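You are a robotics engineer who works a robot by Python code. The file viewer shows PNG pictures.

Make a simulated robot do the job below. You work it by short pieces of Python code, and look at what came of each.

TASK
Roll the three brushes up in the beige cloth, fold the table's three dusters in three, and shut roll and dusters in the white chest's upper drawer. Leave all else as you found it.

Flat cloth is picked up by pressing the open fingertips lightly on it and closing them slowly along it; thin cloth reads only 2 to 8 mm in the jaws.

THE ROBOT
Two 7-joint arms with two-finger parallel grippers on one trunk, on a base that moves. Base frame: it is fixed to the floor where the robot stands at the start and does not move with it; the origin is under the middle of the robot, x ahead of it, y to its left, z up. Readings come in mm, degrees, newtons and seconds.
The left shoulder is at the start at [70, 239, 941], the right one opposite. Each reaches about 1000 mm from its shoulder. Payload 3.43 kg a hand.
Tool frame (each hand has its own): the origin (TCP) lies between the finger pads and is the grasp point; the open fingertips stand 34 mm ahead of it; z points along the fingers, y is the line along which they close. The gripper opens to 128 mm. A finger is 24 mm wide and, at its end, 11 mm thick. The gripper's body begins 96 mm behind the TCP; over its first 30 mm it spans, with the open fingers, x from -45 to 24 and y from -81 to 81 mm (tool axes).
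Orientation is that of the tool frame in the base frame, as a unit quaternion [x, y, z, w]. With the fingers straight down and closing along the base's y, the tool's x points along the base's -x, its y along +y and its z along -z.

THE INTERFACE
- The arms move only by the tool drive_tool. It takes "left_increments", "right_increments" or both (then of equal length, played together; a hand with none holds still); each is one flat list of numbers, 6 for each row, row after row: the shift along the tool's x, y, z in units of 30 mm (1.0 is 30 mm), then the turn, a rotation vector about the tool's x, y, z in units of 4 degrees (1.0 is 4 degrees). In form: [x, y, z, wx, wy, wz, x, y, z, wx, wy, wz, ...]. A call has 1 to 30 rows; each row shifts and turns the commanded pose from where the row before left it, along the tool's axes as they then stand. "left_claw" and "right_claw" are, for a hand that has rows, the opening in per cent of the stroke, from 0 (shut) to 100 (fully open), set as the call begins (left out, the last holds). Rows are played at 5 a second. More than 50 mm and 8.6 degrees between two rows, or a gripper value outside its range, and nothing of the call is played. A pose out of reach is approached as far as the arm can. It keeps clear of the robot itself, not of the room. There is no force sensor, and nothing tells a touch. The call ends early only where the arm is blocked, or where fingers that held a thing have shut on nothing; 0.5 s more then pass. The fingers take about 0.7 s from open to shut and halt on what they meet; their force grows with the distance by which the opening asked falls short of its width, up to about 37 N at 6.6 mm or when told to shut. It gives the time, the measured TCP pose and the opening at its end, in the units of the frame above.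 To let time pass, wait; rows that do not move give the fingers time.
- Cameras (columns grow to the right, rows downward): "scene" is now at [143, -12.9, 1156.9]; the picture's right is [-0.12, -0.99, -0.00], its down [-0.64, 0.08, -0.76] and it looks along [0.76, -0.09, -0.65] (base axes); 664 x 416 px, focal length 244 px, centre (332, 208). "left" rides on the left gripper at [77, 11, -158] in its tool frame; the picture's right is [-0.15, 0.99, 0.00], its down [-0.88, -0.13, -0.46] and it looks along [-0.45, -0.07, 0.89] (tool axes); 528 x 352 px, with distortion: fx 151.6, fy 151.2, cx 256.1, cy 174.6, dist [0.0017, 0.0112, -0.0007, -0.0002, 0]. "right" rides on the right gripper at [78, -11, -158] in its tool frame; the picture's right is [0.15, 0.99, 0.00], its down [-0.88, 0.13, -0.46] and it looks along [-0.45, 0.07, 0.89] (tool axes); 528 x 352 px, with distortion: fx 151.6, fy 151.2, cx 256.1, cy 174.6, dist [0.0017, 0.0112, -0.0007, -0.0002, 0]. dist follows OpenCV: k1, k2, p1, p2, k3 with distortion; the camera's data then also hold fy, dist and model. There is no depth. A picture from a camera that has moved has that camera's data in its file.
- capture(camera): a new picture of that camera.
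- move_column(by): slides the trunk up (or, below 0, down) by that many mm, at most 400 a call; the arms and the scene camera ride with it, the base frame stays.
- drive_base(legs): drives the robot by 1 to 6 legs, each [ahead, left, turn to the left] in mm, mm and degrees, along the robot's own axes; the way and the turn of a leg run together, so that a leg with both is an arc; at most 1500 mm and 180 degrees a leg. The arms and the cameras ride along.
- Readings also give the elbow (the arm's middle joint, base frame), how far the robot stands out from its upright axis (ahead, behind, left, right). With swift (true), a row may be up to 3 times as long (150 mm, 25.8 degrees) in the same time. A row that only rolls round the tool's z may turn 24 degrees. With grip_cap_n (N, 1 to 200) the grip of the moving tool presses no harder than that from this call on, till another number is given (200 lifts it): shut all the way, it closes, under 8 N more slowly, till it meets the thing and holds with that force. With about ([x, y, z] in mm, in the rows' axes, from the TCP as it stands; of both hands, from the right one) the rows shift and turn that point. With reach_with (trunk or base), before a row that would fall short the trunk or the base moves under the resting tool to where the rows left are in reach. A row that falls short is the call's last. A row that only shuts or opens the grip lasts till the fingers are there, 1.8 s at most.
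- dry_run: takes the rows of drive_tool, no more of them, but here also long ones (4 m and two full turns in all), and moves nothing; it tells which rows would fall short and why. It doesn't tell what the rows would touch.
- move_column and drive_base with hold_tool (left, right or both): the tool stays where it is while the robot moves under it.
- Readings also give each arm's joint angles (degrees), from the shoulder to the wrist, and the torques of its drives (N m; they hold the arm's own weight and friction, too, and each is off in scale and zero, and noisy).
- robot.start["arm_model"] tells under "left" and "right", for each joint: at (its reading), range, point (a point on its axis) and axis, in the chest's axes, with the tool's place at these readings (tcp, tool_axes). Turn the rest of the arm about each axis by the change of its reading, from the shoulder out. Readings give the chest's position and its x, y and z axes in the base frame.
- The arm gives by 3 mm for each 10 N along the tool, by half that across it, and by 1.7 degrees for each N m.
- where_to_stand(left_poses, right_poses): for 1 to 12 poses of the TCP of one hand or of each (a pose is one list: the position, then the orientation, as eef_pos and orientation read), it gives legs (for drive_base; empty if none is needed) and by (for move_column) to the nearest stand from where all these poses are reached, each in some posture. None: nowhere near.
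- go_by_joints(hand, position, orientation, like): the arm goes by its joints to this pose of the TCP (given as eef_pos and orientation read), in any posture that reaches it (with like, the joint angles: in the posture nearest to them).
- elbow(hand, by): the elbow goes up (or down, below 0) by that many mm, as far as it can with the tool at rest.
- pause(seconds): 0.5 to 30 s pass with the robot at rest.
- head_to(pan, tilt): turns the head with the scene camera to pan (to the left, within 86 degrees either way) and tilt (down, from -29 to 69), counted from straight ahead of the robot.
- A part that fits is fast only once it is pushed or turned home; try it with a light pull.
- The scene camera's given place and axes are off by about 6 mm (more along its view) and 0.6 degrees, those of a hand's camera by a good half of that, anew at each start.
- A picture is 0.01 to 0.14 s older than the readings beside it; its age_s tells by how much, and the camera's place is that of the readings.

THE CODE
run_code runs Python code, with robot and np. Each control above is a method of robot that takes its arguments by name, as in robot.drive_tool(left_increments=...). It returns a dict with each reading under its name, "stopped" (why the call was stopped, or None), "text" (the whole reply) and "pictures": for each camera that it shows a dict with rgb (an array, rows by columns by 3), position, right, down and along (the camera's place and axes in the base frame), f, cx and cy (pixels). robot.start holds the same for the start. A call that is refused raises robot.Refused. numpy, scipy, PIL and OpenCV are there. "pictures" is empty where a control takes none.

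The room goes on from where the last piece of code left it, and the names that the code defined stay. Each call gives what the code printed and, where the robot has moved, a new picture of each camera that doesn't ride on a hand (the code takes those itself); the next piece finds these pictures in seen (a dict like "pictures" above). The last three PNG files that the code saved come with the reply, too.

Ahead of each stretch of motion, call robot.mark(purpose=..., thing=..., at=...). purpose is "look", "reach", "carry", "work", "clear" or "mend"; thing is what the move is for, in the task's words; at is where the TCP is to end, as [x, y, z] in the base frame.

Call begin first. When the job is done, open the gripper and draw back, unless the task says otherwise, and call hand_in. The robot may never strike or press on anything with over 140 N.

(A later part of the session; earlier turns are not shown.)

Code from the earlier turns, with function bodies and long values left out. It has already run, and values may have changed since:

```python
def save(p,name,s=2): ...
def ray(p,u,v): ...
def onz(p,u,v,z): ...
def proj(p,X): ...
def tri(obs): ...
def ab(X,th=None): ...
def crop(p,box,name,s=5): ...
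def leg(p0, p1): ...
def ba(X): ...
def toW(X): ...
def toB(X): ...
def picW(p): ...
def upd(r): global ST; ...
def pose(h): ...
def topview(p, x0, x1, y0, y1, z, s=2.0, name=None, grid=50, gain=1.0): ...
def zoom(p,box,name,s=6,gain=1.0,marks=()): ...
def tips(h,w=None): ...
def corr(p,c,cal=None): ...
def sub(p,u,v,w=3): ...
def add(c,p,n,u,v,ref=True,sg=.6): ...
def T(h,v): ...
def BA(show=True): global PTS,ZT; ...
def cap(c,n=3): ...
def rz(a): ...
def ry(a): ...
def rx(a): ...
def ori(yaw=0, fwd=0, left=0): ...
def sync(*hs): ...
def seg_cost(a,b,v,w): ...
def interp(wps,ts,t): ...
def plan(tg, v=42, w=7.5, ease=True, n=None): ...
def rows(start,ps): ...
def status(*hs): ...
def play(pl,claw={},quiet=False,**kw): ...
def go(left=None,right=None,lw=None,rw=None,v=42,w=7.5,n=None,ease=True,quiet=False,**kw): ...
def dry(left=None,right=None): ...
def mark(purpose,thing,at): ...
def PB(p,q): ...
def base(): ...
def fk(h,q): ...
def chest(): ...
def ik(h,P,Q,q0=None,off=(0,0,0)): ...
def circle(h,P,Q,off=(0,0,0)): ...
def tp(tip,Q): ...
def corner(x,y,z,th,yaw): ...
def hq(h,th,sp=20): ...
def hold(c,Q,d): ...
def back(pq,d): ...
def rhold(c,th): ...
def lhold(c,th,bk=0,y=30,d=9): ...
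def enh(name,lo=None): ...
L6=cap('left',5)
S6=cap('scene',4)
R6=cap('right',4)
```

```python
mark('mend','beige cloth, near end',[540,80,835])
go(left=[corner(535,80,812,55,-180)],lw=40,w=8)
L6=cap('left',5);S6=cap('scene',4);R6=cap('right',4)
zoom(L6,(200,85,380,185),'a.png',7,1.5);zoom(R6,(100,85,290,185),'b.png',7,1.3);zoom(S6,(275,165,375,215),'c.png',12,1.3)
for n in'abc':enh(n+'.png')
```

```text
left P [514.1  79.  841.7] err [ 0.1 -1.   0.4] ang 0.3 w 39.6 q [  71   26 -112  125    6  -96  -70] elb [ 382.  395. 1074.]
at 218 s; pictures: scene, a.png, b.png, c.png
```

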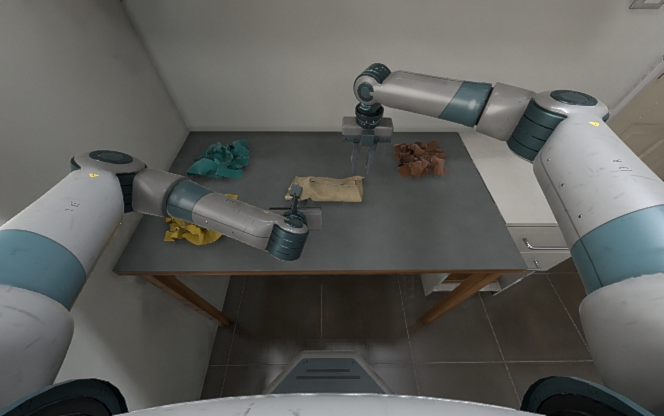

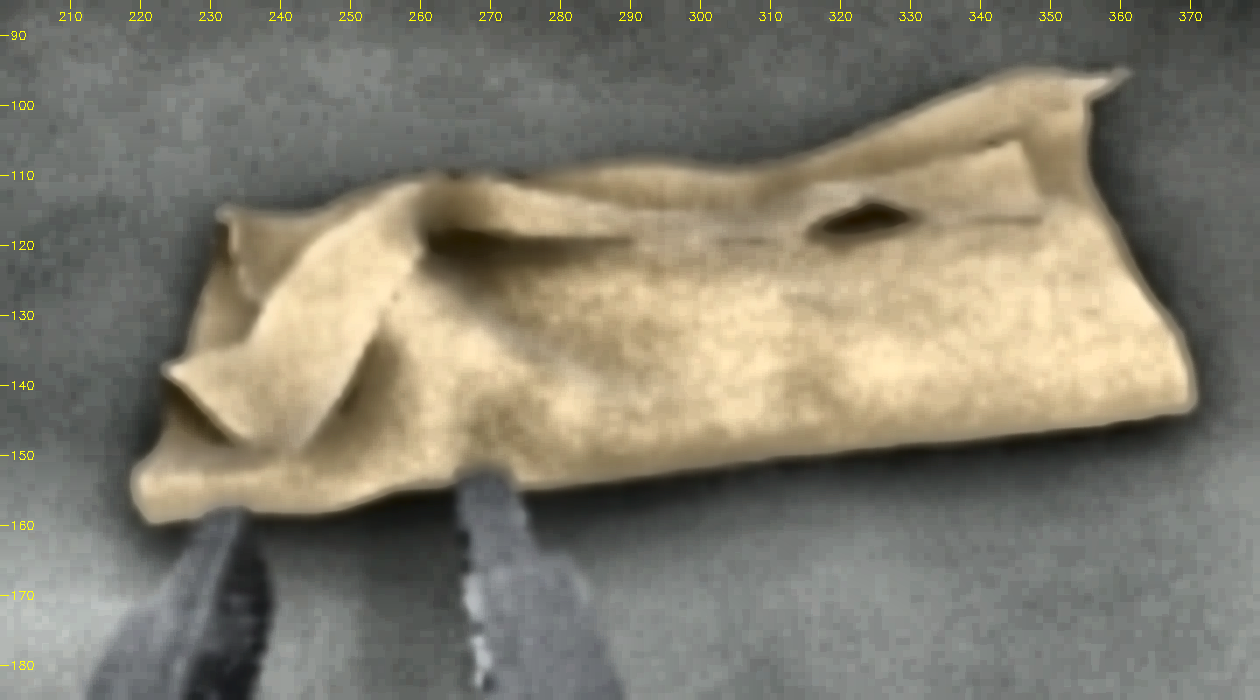

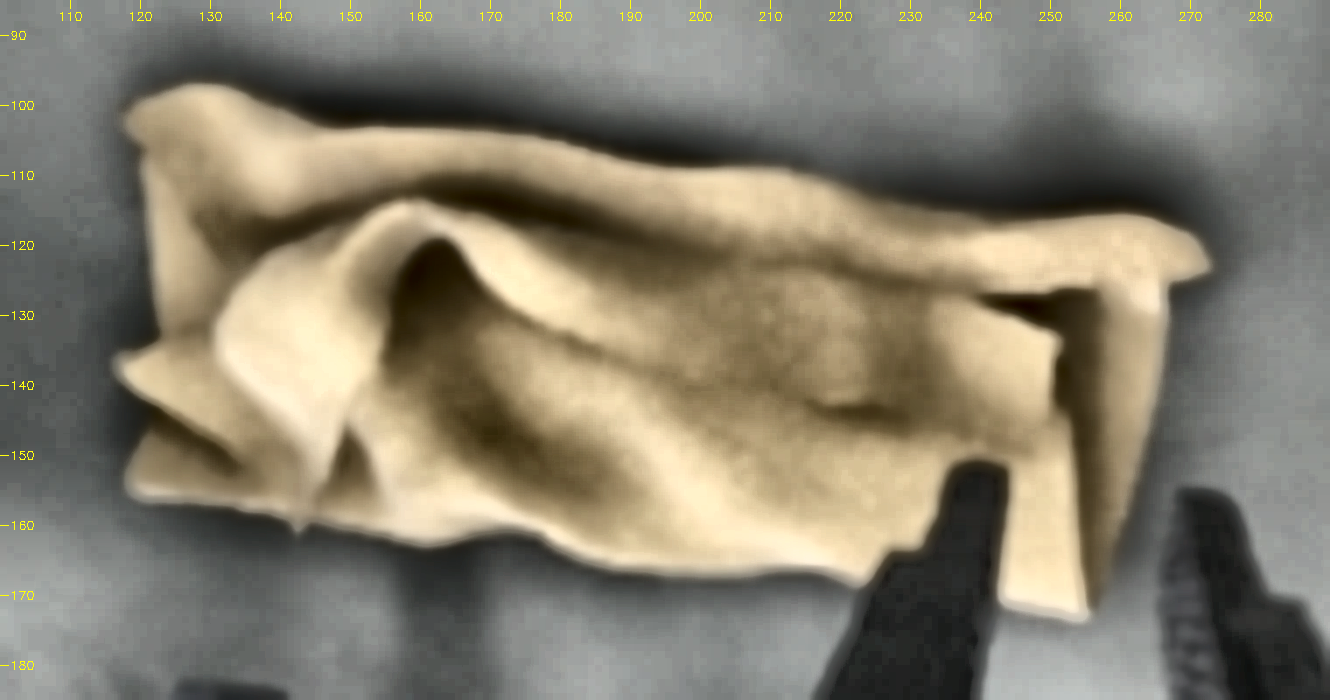

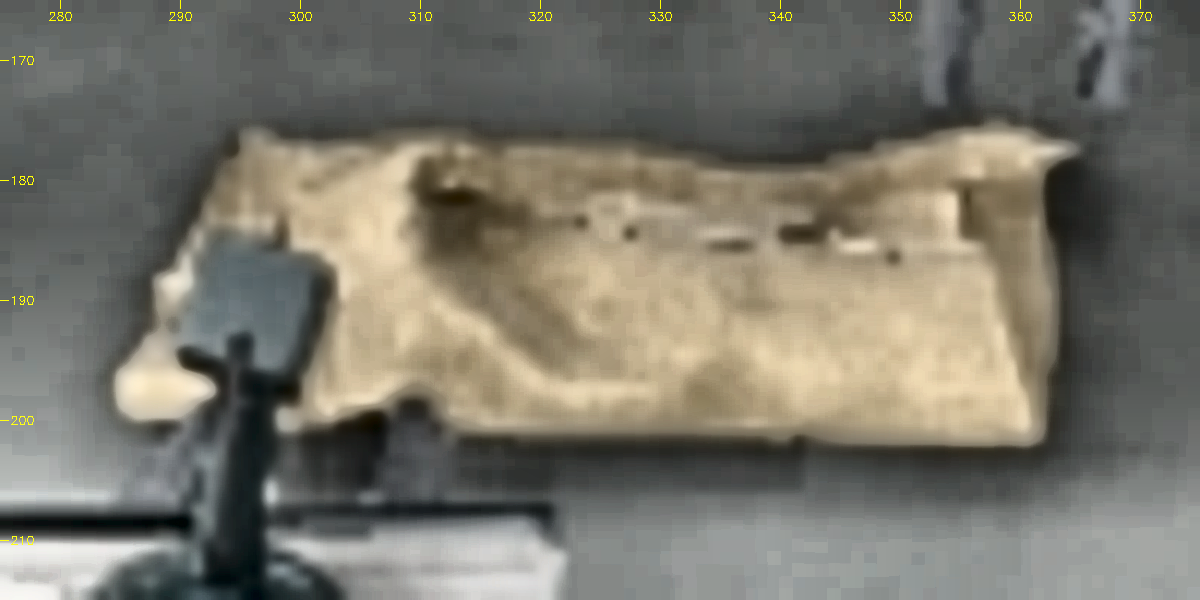

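```python
sync(); status()
S=cap('scene',3); L=cap('left',3); R=cap('right',3)
import inspect
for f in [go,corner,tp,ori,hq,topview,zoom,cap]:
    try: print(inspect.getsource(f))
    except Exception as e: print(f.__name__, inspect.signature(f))
save(S['rgb'] if isinstance(S,dict) else S,'s.png')
```

```text
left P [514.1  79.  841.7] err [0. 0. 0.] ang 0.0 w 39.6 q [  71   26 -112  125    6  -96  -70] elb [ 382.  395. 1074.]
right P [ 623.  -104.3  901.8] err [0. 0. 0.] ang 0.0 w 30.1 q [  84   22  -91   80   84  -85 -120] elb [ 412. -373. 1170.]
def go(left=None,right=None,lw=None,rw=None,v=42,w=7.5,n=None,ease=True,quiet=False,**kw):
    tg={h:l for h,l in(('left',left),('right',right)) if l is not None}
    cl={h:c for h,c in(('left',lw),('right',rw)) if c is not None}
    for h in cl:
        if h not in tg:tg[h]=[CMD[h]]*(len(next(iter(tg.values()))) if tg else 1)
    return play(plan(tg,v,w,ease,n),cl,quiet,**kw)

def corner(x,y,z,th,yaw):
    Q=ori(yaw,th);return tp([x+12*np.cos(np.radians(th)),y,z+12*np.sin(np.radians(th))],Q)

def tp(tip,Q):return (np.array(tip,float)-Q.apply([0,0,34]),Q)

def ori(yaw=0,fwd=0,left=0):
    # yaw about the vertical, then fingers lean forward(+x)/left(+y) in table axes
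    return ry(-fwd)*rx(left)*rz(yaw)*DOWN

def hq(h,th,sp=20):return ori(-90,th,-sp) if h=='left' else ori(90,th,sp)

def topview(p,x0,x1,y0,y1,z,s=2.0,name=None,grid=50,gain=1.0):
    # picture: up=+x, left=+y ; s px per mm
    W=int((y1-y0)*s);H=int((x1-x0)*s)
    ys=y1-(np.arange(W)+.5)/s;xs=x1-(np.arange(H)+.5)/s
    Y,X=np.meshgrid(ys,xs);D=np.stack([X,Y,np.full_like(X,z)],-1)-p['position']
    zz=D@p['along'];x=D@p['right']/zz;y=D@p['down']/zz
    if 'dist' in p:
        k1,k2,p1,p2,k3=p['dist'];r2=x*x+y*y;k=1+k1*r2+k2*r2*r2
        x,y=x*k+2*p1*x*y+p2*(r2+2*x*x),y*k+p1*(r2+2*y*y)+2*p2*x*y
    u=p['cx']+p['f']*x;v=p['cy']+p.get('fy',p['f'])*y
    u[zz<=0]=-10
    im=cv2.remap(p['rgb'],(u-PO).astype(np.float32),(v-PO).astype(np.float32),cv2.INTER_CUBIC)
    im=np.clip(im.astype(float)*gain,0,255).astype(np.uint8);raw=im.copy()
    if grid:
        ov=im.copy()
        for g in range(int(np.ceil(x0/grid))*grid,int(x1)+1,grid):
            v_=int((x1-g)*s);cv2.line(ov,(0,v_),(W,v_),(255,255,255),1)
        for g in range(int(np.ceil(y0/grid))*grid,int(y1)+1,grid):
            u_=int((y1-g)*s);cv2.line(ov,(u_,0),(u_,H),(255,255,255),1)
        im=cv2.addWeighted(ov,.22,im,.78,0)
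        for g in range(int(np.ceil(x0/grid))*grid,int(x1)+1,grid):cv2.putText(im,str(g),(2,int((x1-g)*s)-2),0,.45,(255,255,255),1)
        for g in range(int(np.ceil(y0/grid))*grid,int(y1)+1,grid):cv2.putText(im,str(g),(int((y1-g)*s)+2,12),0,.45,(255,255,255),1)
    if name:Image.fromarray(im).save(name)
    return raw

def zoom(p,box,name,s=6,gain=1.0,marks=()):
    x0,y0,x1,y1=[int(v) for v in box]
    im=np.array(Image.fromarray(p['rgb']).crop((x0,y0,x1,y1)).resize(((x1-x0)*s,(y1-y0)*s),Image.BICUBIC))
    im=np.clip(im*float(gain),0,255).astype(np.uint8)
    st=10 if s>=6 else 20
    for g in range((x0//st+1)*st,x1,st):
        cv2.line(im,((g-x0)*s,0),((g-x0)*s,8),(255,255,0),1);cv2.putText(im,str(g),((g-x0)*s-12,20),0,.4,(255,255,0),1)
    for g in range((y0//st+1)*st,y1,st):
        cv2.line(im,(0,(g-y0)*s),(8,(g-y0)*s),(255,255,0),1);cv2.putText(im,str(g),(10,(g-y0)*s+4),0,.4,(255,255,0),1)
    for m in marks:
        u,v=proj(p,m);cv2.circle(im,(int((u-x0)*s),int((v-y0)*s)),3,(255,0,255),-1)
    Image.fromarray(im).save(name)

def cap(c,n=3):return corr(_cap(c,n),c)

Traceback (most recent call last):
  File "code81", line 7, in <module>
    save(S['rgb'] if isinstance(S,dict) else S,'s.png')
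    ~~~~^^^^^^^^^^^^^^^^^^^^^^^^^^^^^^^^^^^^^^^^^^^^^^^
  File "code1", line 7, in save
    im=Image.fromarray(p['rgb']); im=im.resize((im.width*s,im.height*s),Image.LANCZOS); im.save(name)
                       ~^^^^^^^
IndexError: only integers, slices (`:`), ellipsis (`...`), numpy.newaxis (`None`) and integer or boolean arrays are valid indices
at 218 s; pictures: none, as the robot has not moved
```

```python
save(S,'s.png',2); save(L,'l.png',2); save(R,'r.png',2)
```

```text
at 218 s; pictures: s.png, l.png, r.png
```

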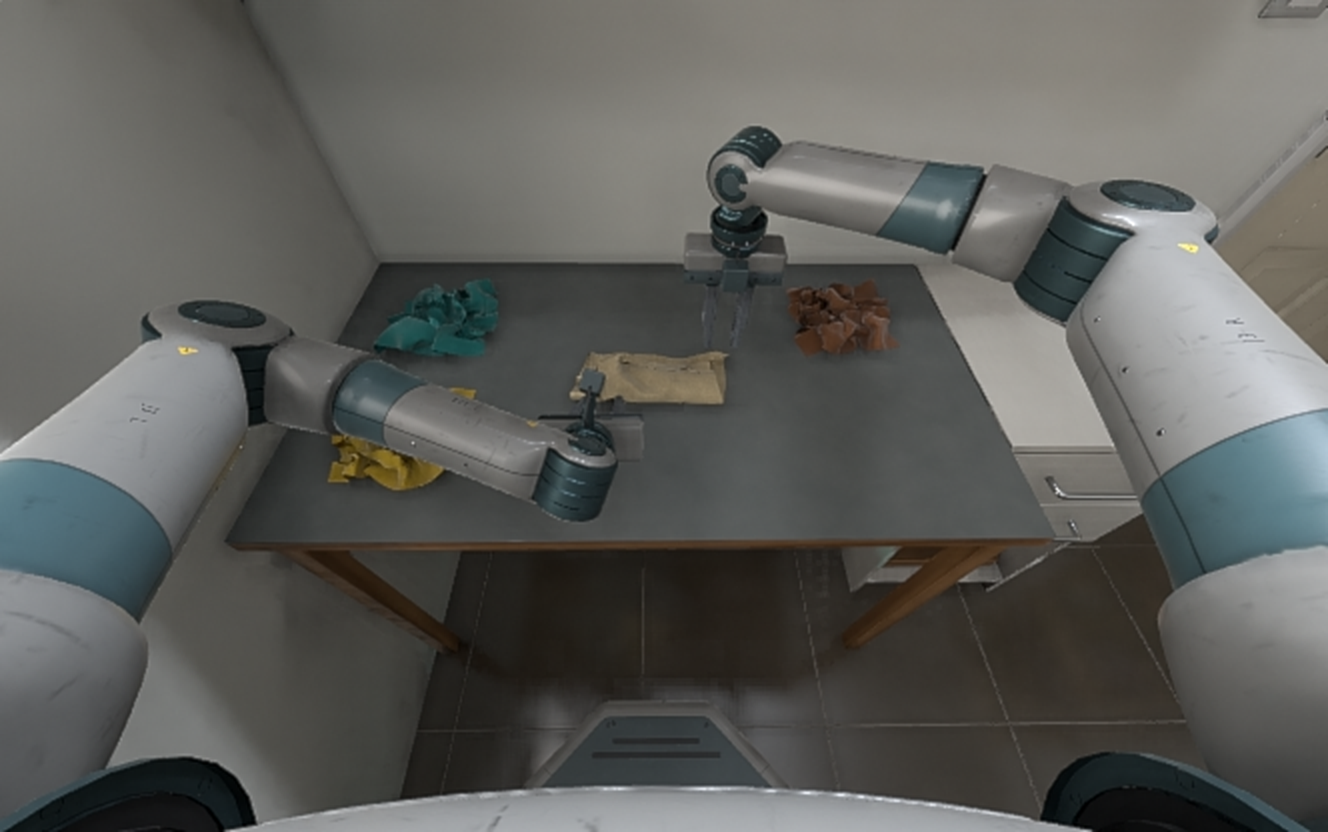

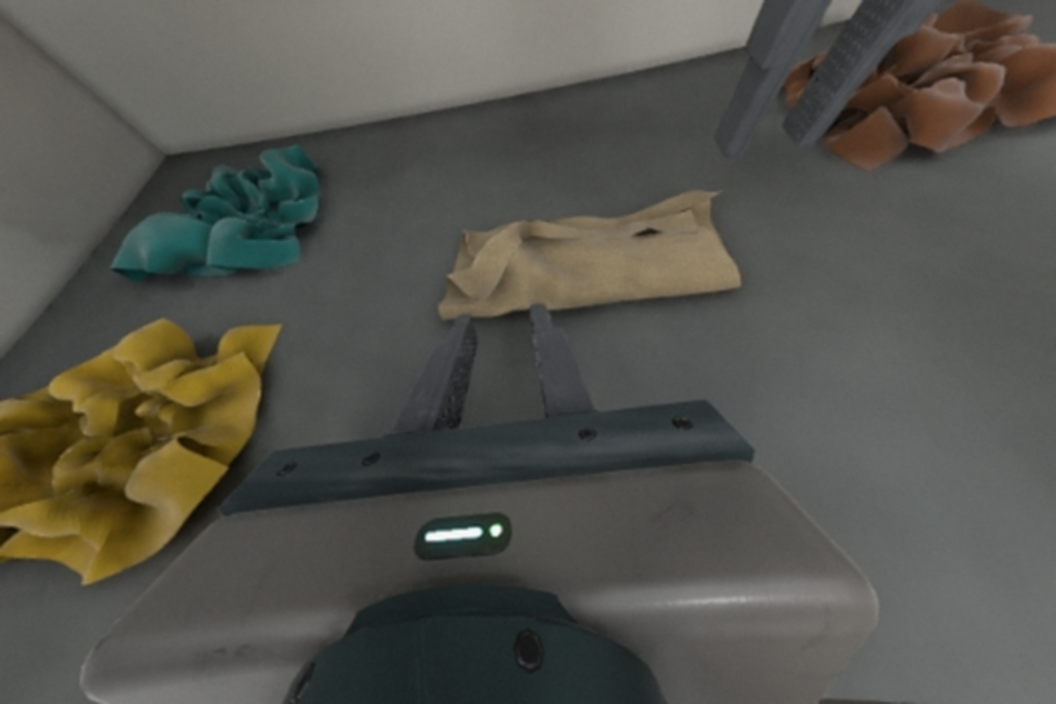

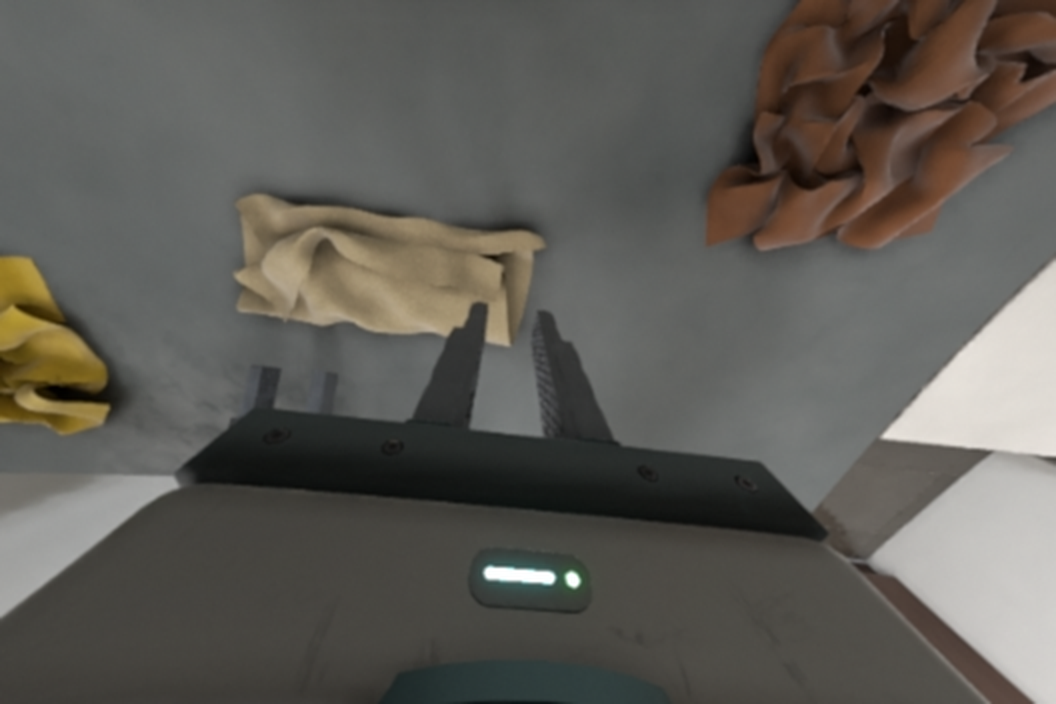

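```python
zoom(L,(205,80,385,180),'a.png',7,1.3)
zoom(R,(105,85,285,190),'b.png',7,1.3)
topview(R,540,720,-160,170,792,s=3.5,name='c.png',gain=1.3);None
```

```text
at 218 s; pictures: a.png, b.png, c.png
```

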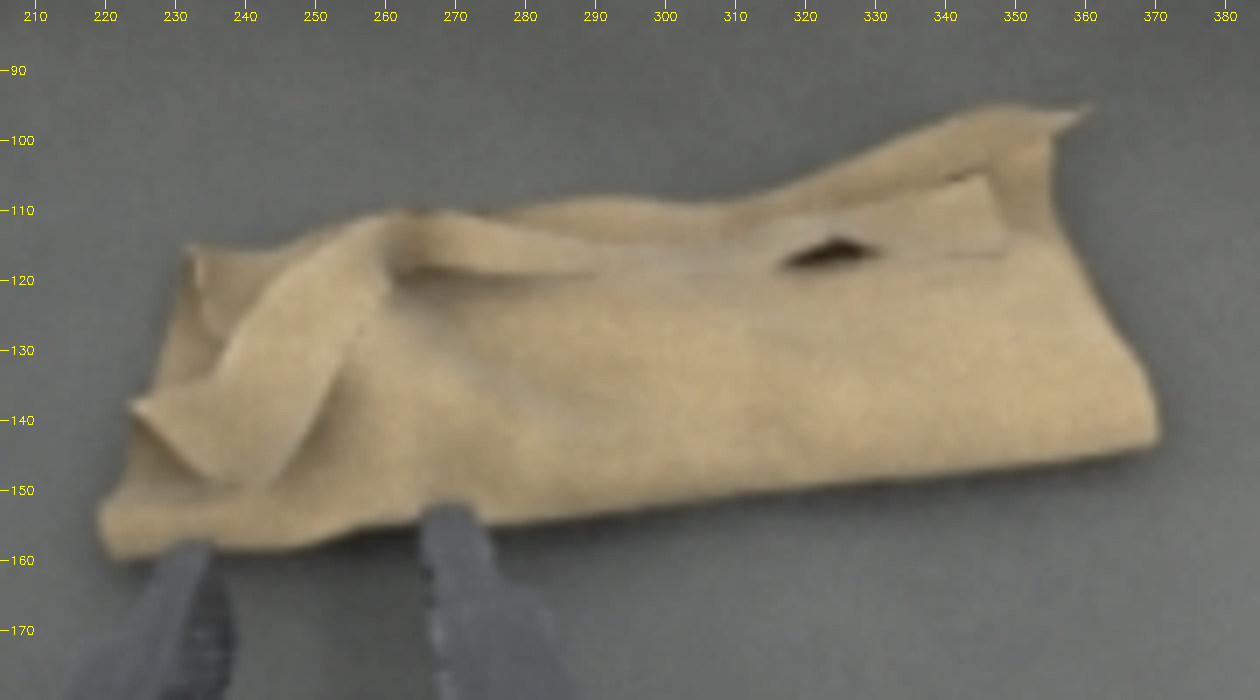

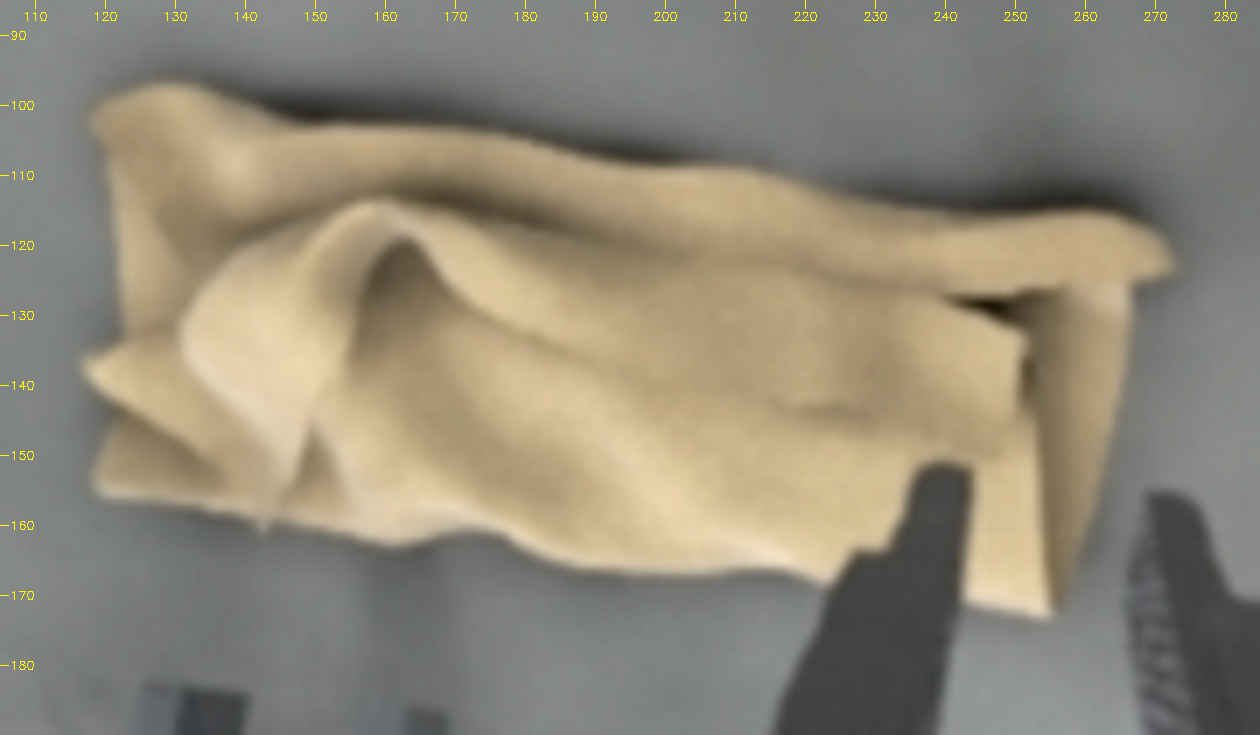

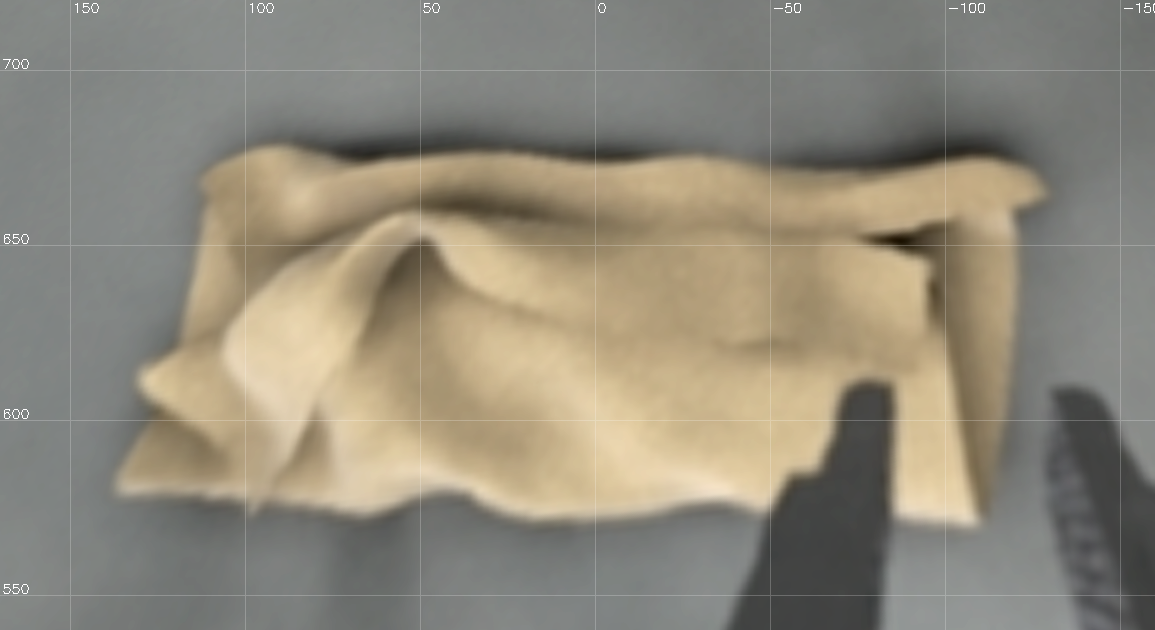

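```python
mark('reach','beige cloth',corner(600,88,797,55,-180)[0])
go(left=[corner(580,88,812,55,-180)],right=[tp([630,-60,835],ori(178,0,12))],lw=42,rw=48)
L=cap('left',3); R=cap('right',3)
def zc(p,c,name,hw=70,hh=45,s=8,gain=1.3,marks=()):
    u,v=proj(p,c);zoom(p,(u-hw,v-hh,u+hw,v+hh),name,s,gain,marks)
zc(L,[610,80,797],'a.png',marks=[[580,96,797],[615,129,796],[629,61,803],[650,50,800]])
zc(R,[630,-10,797],'b.png',hw=90,hh=50,s=7,marks=[[627,-51,804],[617,-90,798],[580,96,797]])
save(L,'c.png')
```

```text
left P [559.2  88.7 840.5] err [ 0.2  0.7 -0.8] ang 0.4 w 42.6 q [  73   28 -111  119    8  -87  -72] elb [ 381.  409. 1088.]
right P [630.1 -67.  868.5] err [0.1 0.1 0.2] ang 0.3 w 48.1 q [  78   22  -87   77   86  -76 -124] elb [ 406. -372. 1131.]
at 219 s; pictures: scene, a.png, b.png, c.png
```

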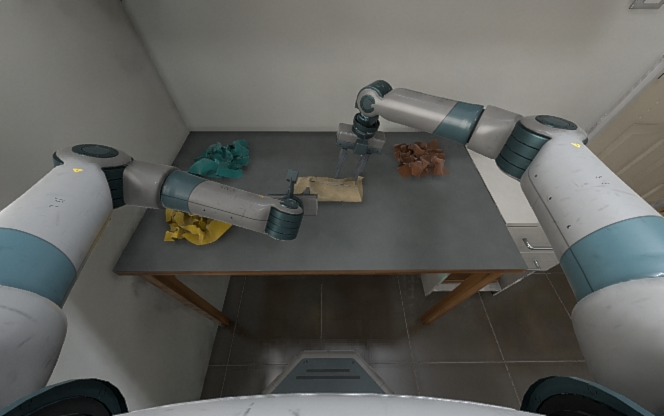

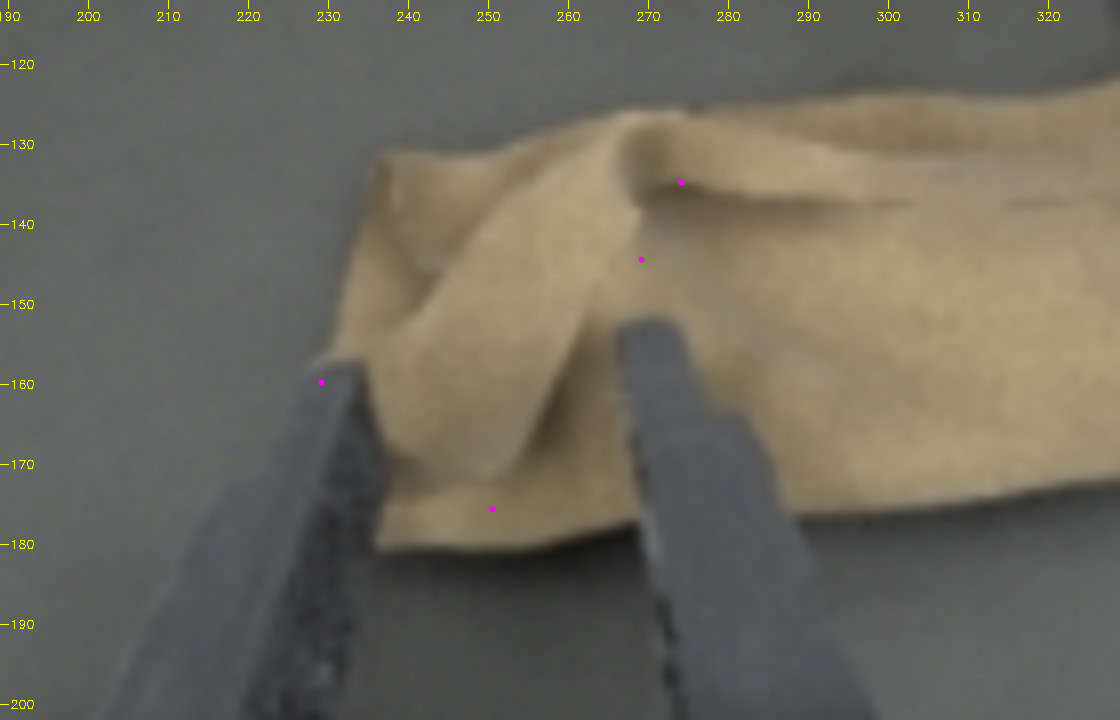

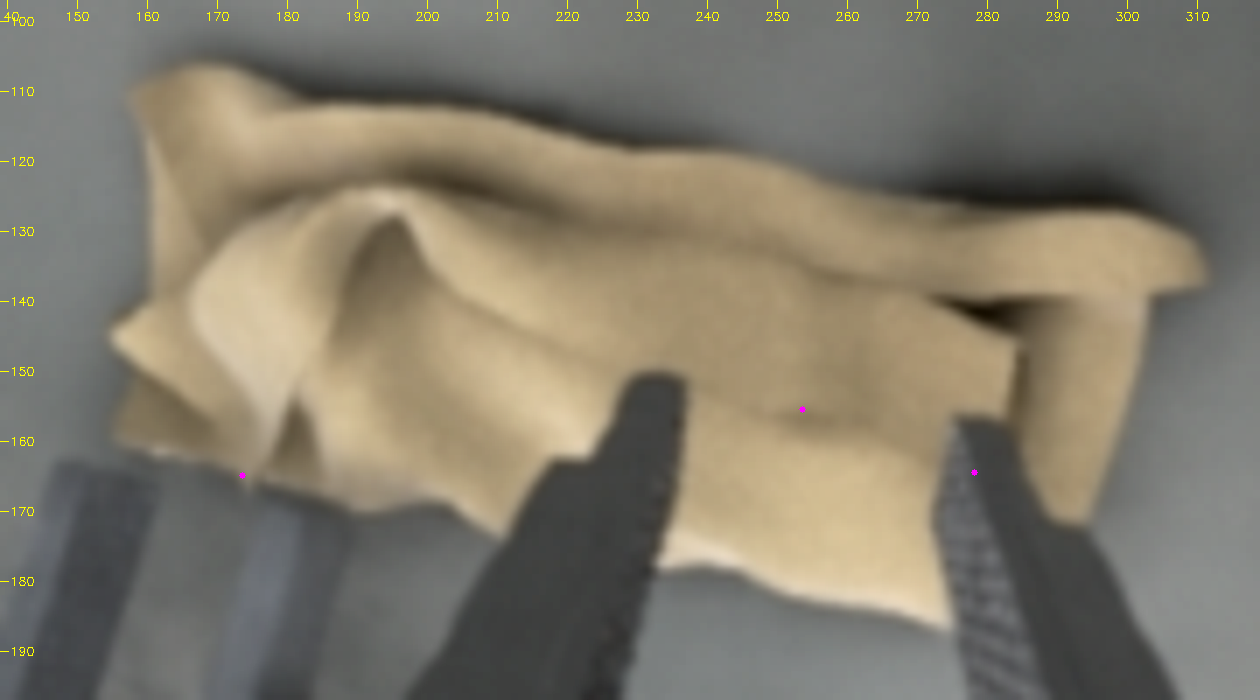

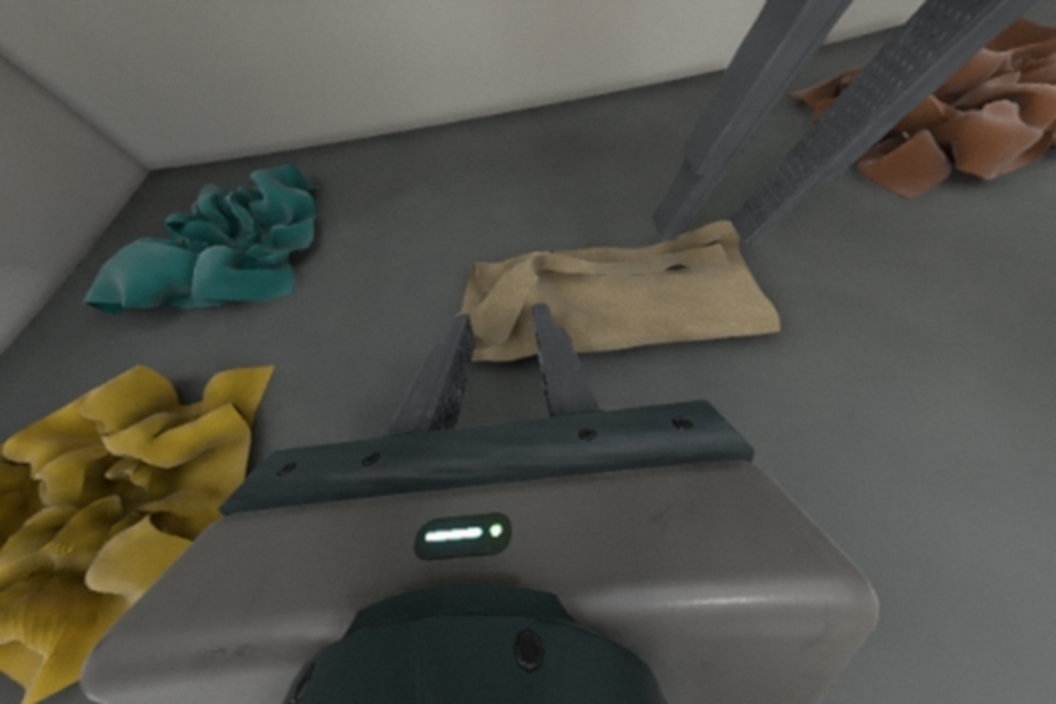

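```python
for nm,l,r in [('petal corner',(251,171),(175,165)),('side tip',(227.5,157.5),(154.5,144.5)),('arch top',(268,127),(195,124)),('kink',(269,138.5),(188,137)),('near-left fold',(236,180),(155.5,159.5)),('far left',(237,131),(157.5,110)),('petal left',(243,150),(166,140))]:
    print(nm,tri([(L,*l),(R,*r)]))
zc(L,[630,-70,797],'a.png',hw=50,hh=32,s=12,marks=[[627,-51,804],[617,-90,798]])
```

```text
petal corner (array([583.7,  92.2, 801.5]), [array([1.5, 0.8]), array([-1.5, -0.7])])
side tip (array([614.9, 128.2, 799.9]), [array([1.5, 1. ]), array([-2. , -0.7])])
arch top (array([662.6,  52.3, 800.9]), [array([3.8, 2.2]), array([-4.9, -2.7])])
kink (array([639.3,  58.5, 803.6]), [array([0.9, 0.6]), array([-1.1, -0.6])])
near-left fold (array([581.6, 124.4, 796.5]), [array([-3.8, -2.6]), array([4.2, 1.8])])
far left (array([672.1, 111.9, 797.1]), [array([1.2, 0.9]), array([-1.9, -0.9])])
petal left (array([626.5, 103.1, 799.6]), [array([1. , 0.7]), array([-1.3, -0.6])])
at 219 s; pictures: a.png
```

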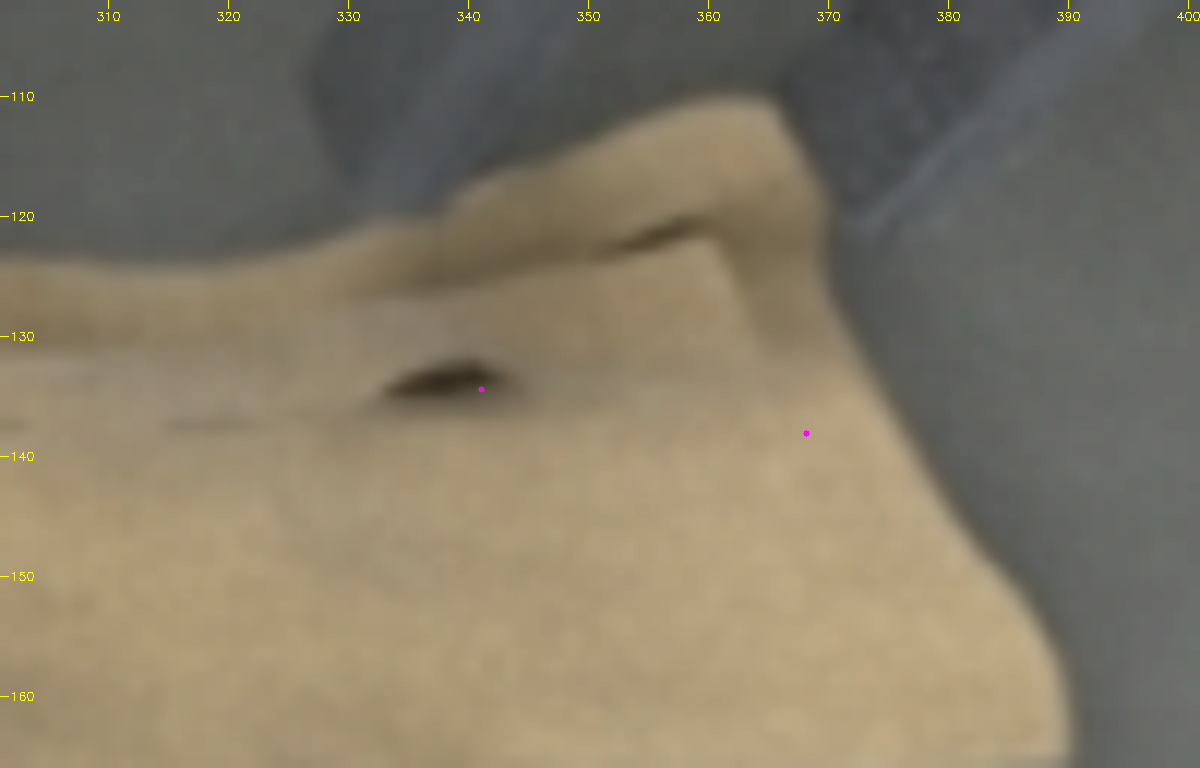

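```python
mark('reach','beige cloth',corner(605,92,798,55,-180)[0])
go(left=[corner(598,92,806,55,-180),corner(605,92,798,55,-180)],right=[tp([634,-50,815],ori(178,0)),tp([635,-49,800],ori(178,0))],v=20)
L=cap('left',3); R=cap('right',3)
zc(L,[610,80,797],'a.png')
zc(R,[630,-10,797],'b.png',hw=90,hh=50,s=7)
zc(L,[630,-70,797],'c.png',hw=50,hh=32,s=12)
```

```text
left P [583.9  92.6 827.1] err [-0.1  0.6 -0.2] ang 0.4 w 42.6 q [  73   28 -111  115    7  -83  -72] elb [ 381.  409. 1086.]
right P [634.8 -48.5 834.2] err [-0.2  0.5  0.2] ang 0.3 w 48.1 q [  79   13  -92   69   81  -82 -121] elb [ 421. -309. 1128.]
at 220 s; pictures: scene, a.png, b.png, c.png
```

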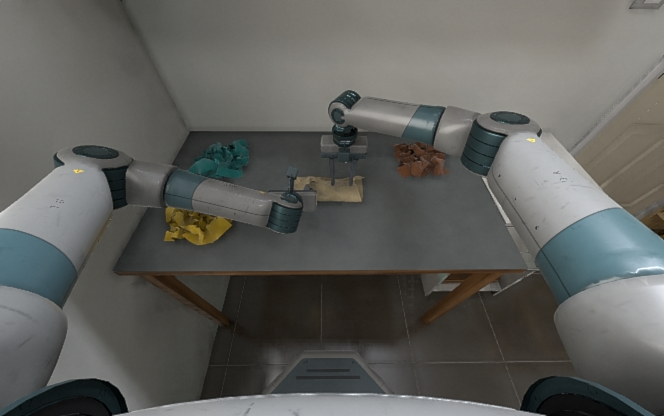

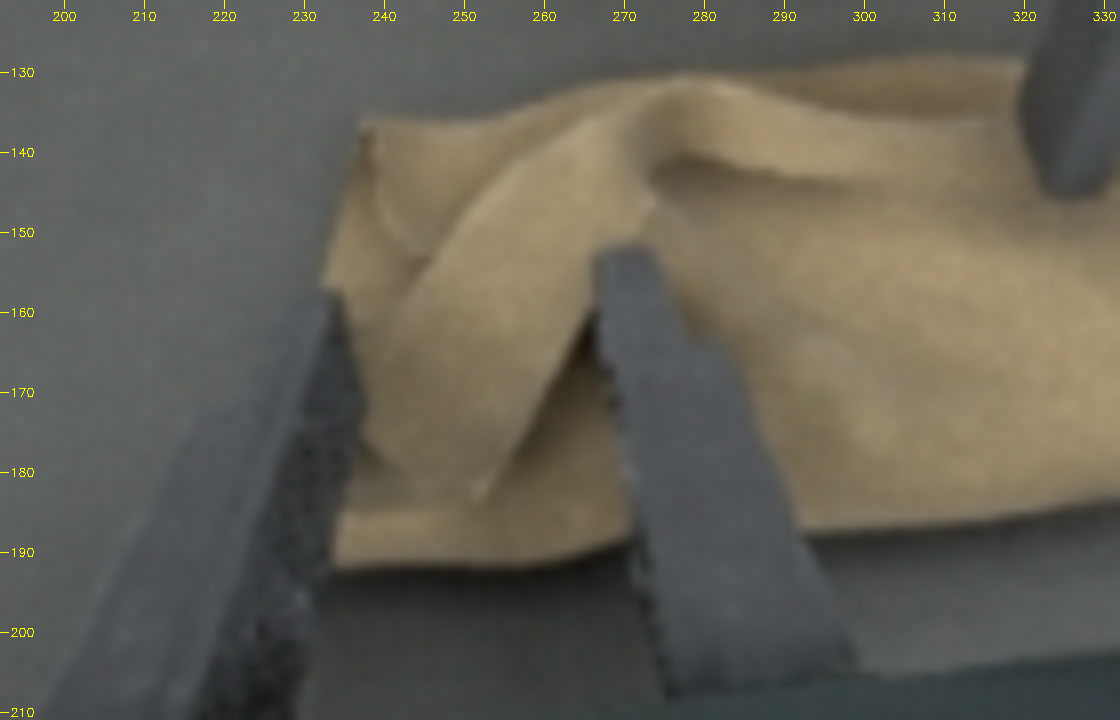

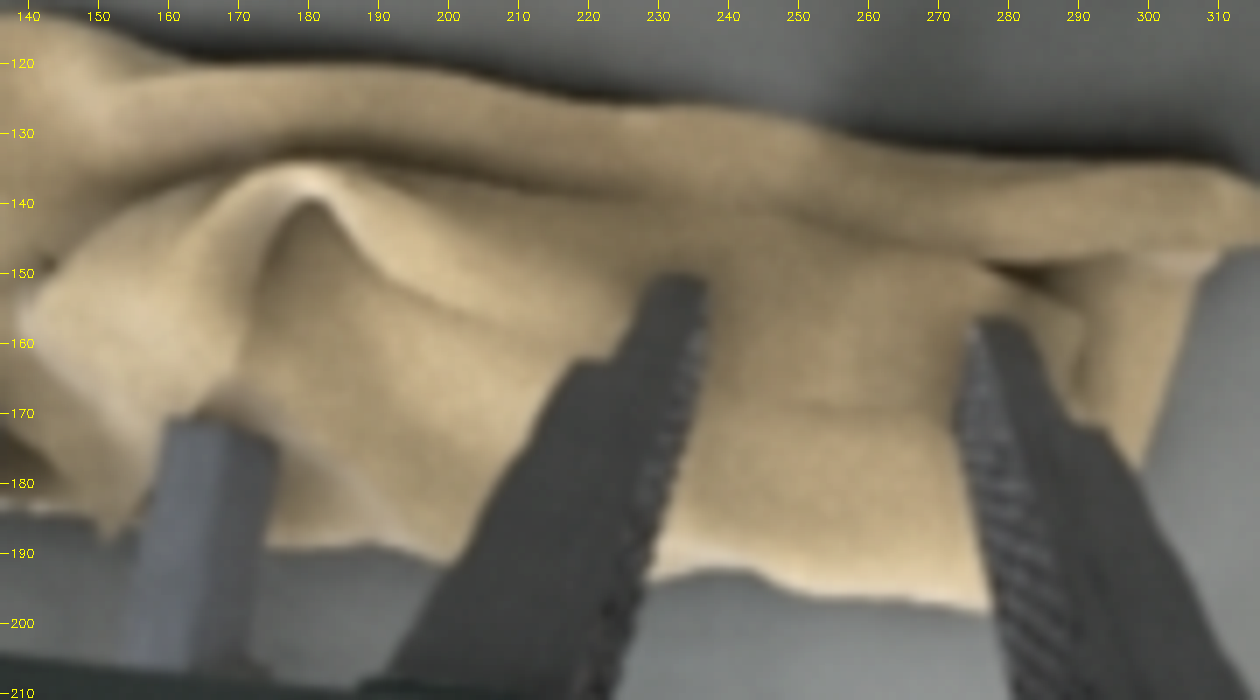

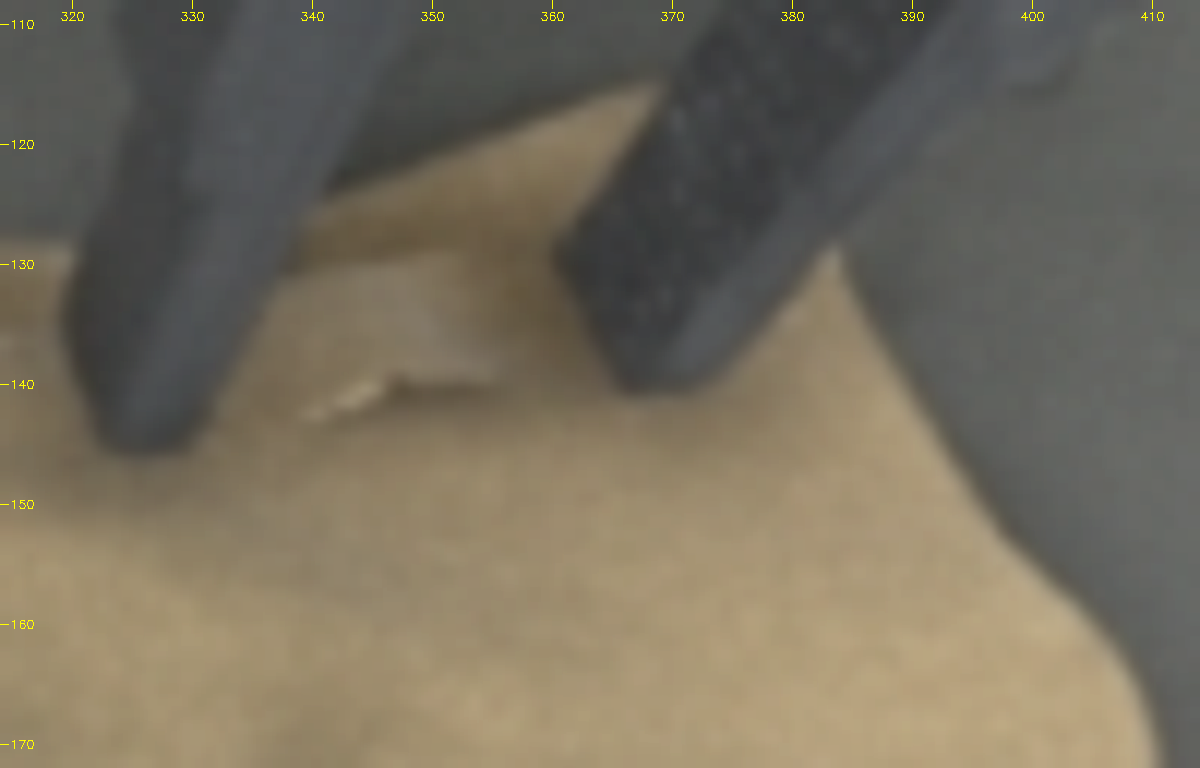

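```python
mark('work','beige cloth',corner(605,92,797,55,-180)[0])
go(left=[corner(605,92,796.5,55,-180)],right=[tp([637,-49,796.5],ori(178,0))],n=1)
```

```text
left P [584.3  92.4 825.2] err [ 0.3  0.4 -0.6] ang 0.4 w 41.5 q [  73   28 -111  114    7  -82  -72] elb [ 381.  409. 1085.]
right P [637.1 -49.  832. ] err [0.1 0.  1.5] ang 0.4 w 48.1 q [  78   13  -92   68   81  -81 -122] elb [ 421. -307. 1127.]
at 222 s; pictures: scene
```

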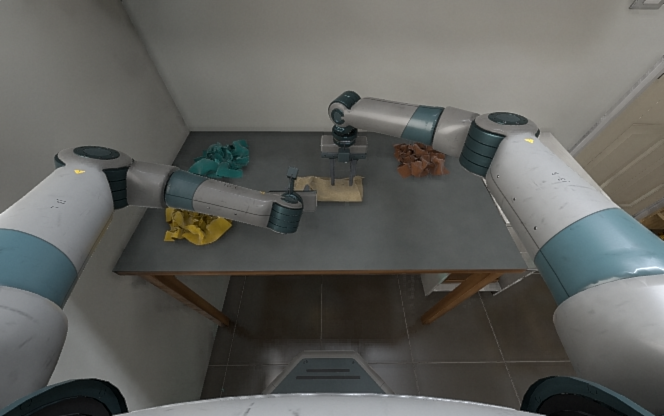

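```python
go(lw=24,rw=26,n=2,grip_cap_n=15,quiet=True)
go(lw=0,rw=0,n=3,grip_cap_n=25)
L=cap('left',3); R=cap('right',3)
zc(L,[630,10,797],'a.png',hw=100,hh=50,s=6)
zc(R,[630,-10,797],'b.png',hw=90,hh=50,s=7)
```

```text
left P [584.   92.3 825.5] err [-0.1  0.3 -0.3] ang 0.4 w 0.0 q [  73   28 -111  114    7  -83  -72] elb [ 381.  410. 1084.]
right P [637.2 -48.2 832. ] err [0.2 0.8 1.5] ang 0.4 w 2.1 q [  79   13  -94   68   82  -81 -122] elb [ 422. -305. 1131.]
at 229 s; pictures: scene, a.png, b.png
```

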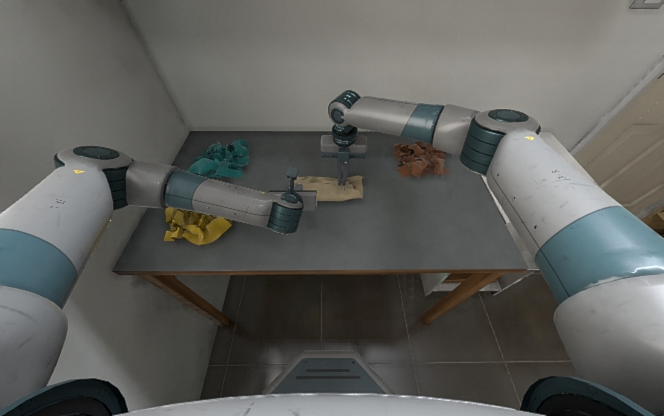

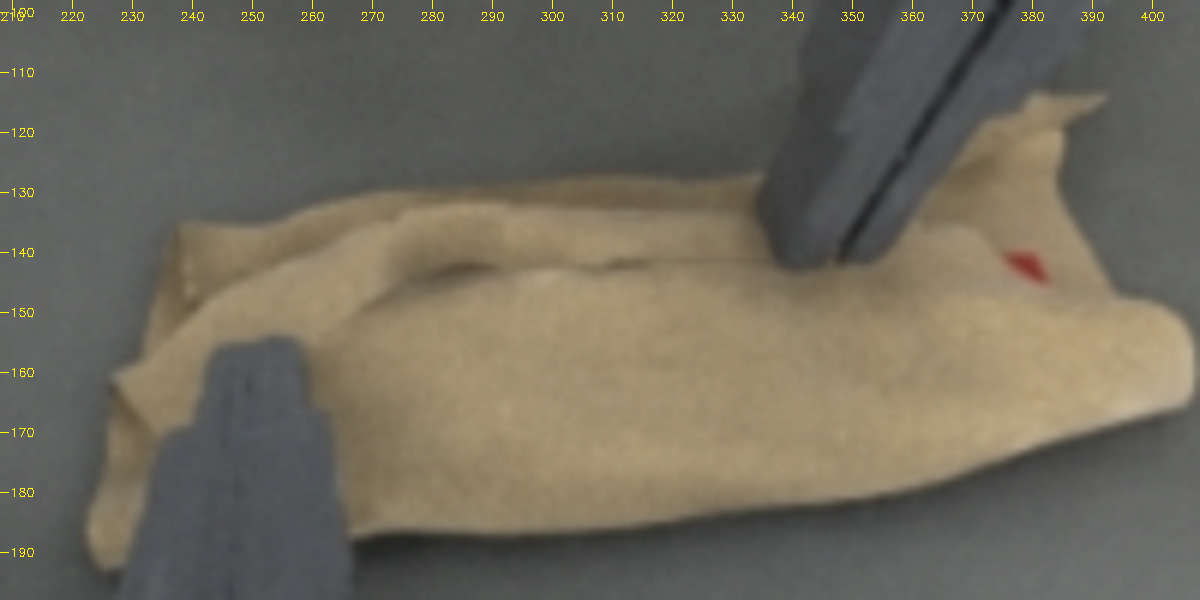

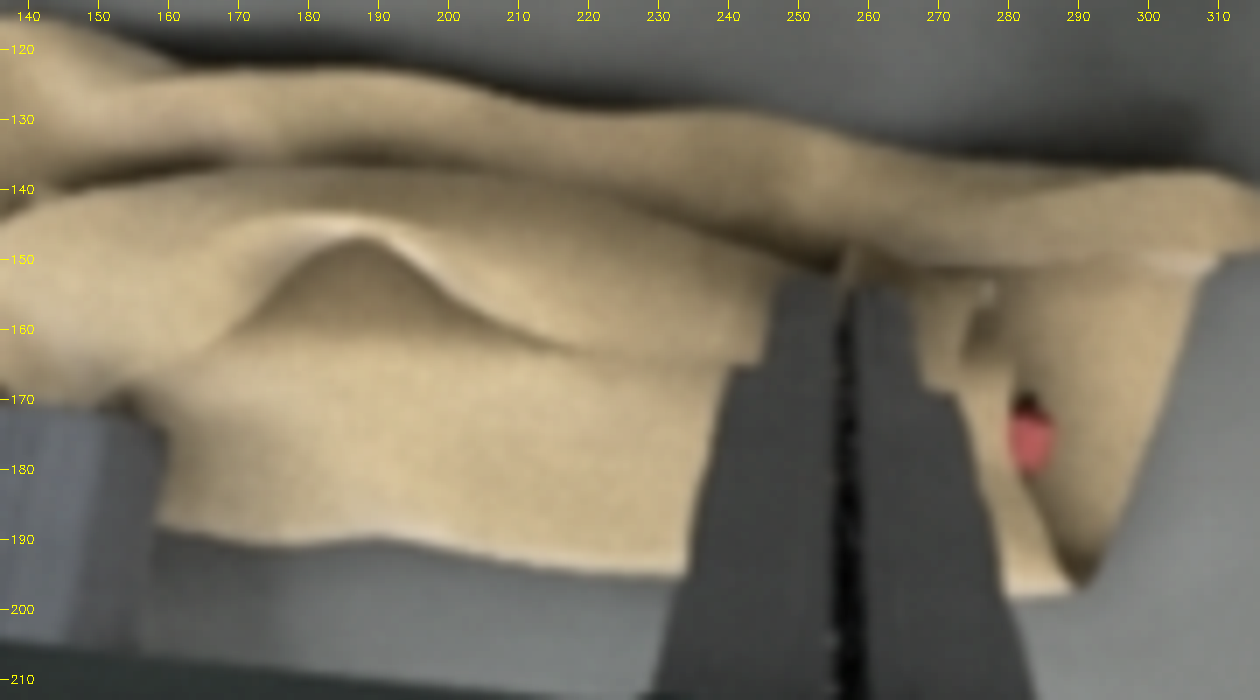

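```python
mark('work','beige cloth',tp([605,-49,850],ori(178,0))[0])
go(left=[corner(575,92,825,55,-180)],right=[tp([630,-49,820],ori(178,0)),tp([605,-52,850],ori(178,10))],v=25)
L=cap('left',3); R=cap('right',3)
zc(L,[610,10,817],'a.png',hw=100,hh=60,s=6)
zc(R,[610,0,810],'b.png',hw=100,hh=60,s=6)
```

```text
left P [554.1  92.6 853.6] err [ 0.1  0.6 -0.7] ang 0.4 w 0.0 q [  74   29 -111  122    9  -89  -72] elb [ 382.  414. 1097.]
right P [599.3 -51.5 883.1] err [ 0.2  0.5 -0.4] ang 0.2 w 1.9 q [  83   20  -94   91   74  -80 -106] elb [ 416. -359. 1160.]
at 231 s; pictures: scene, a.png, b.png
```

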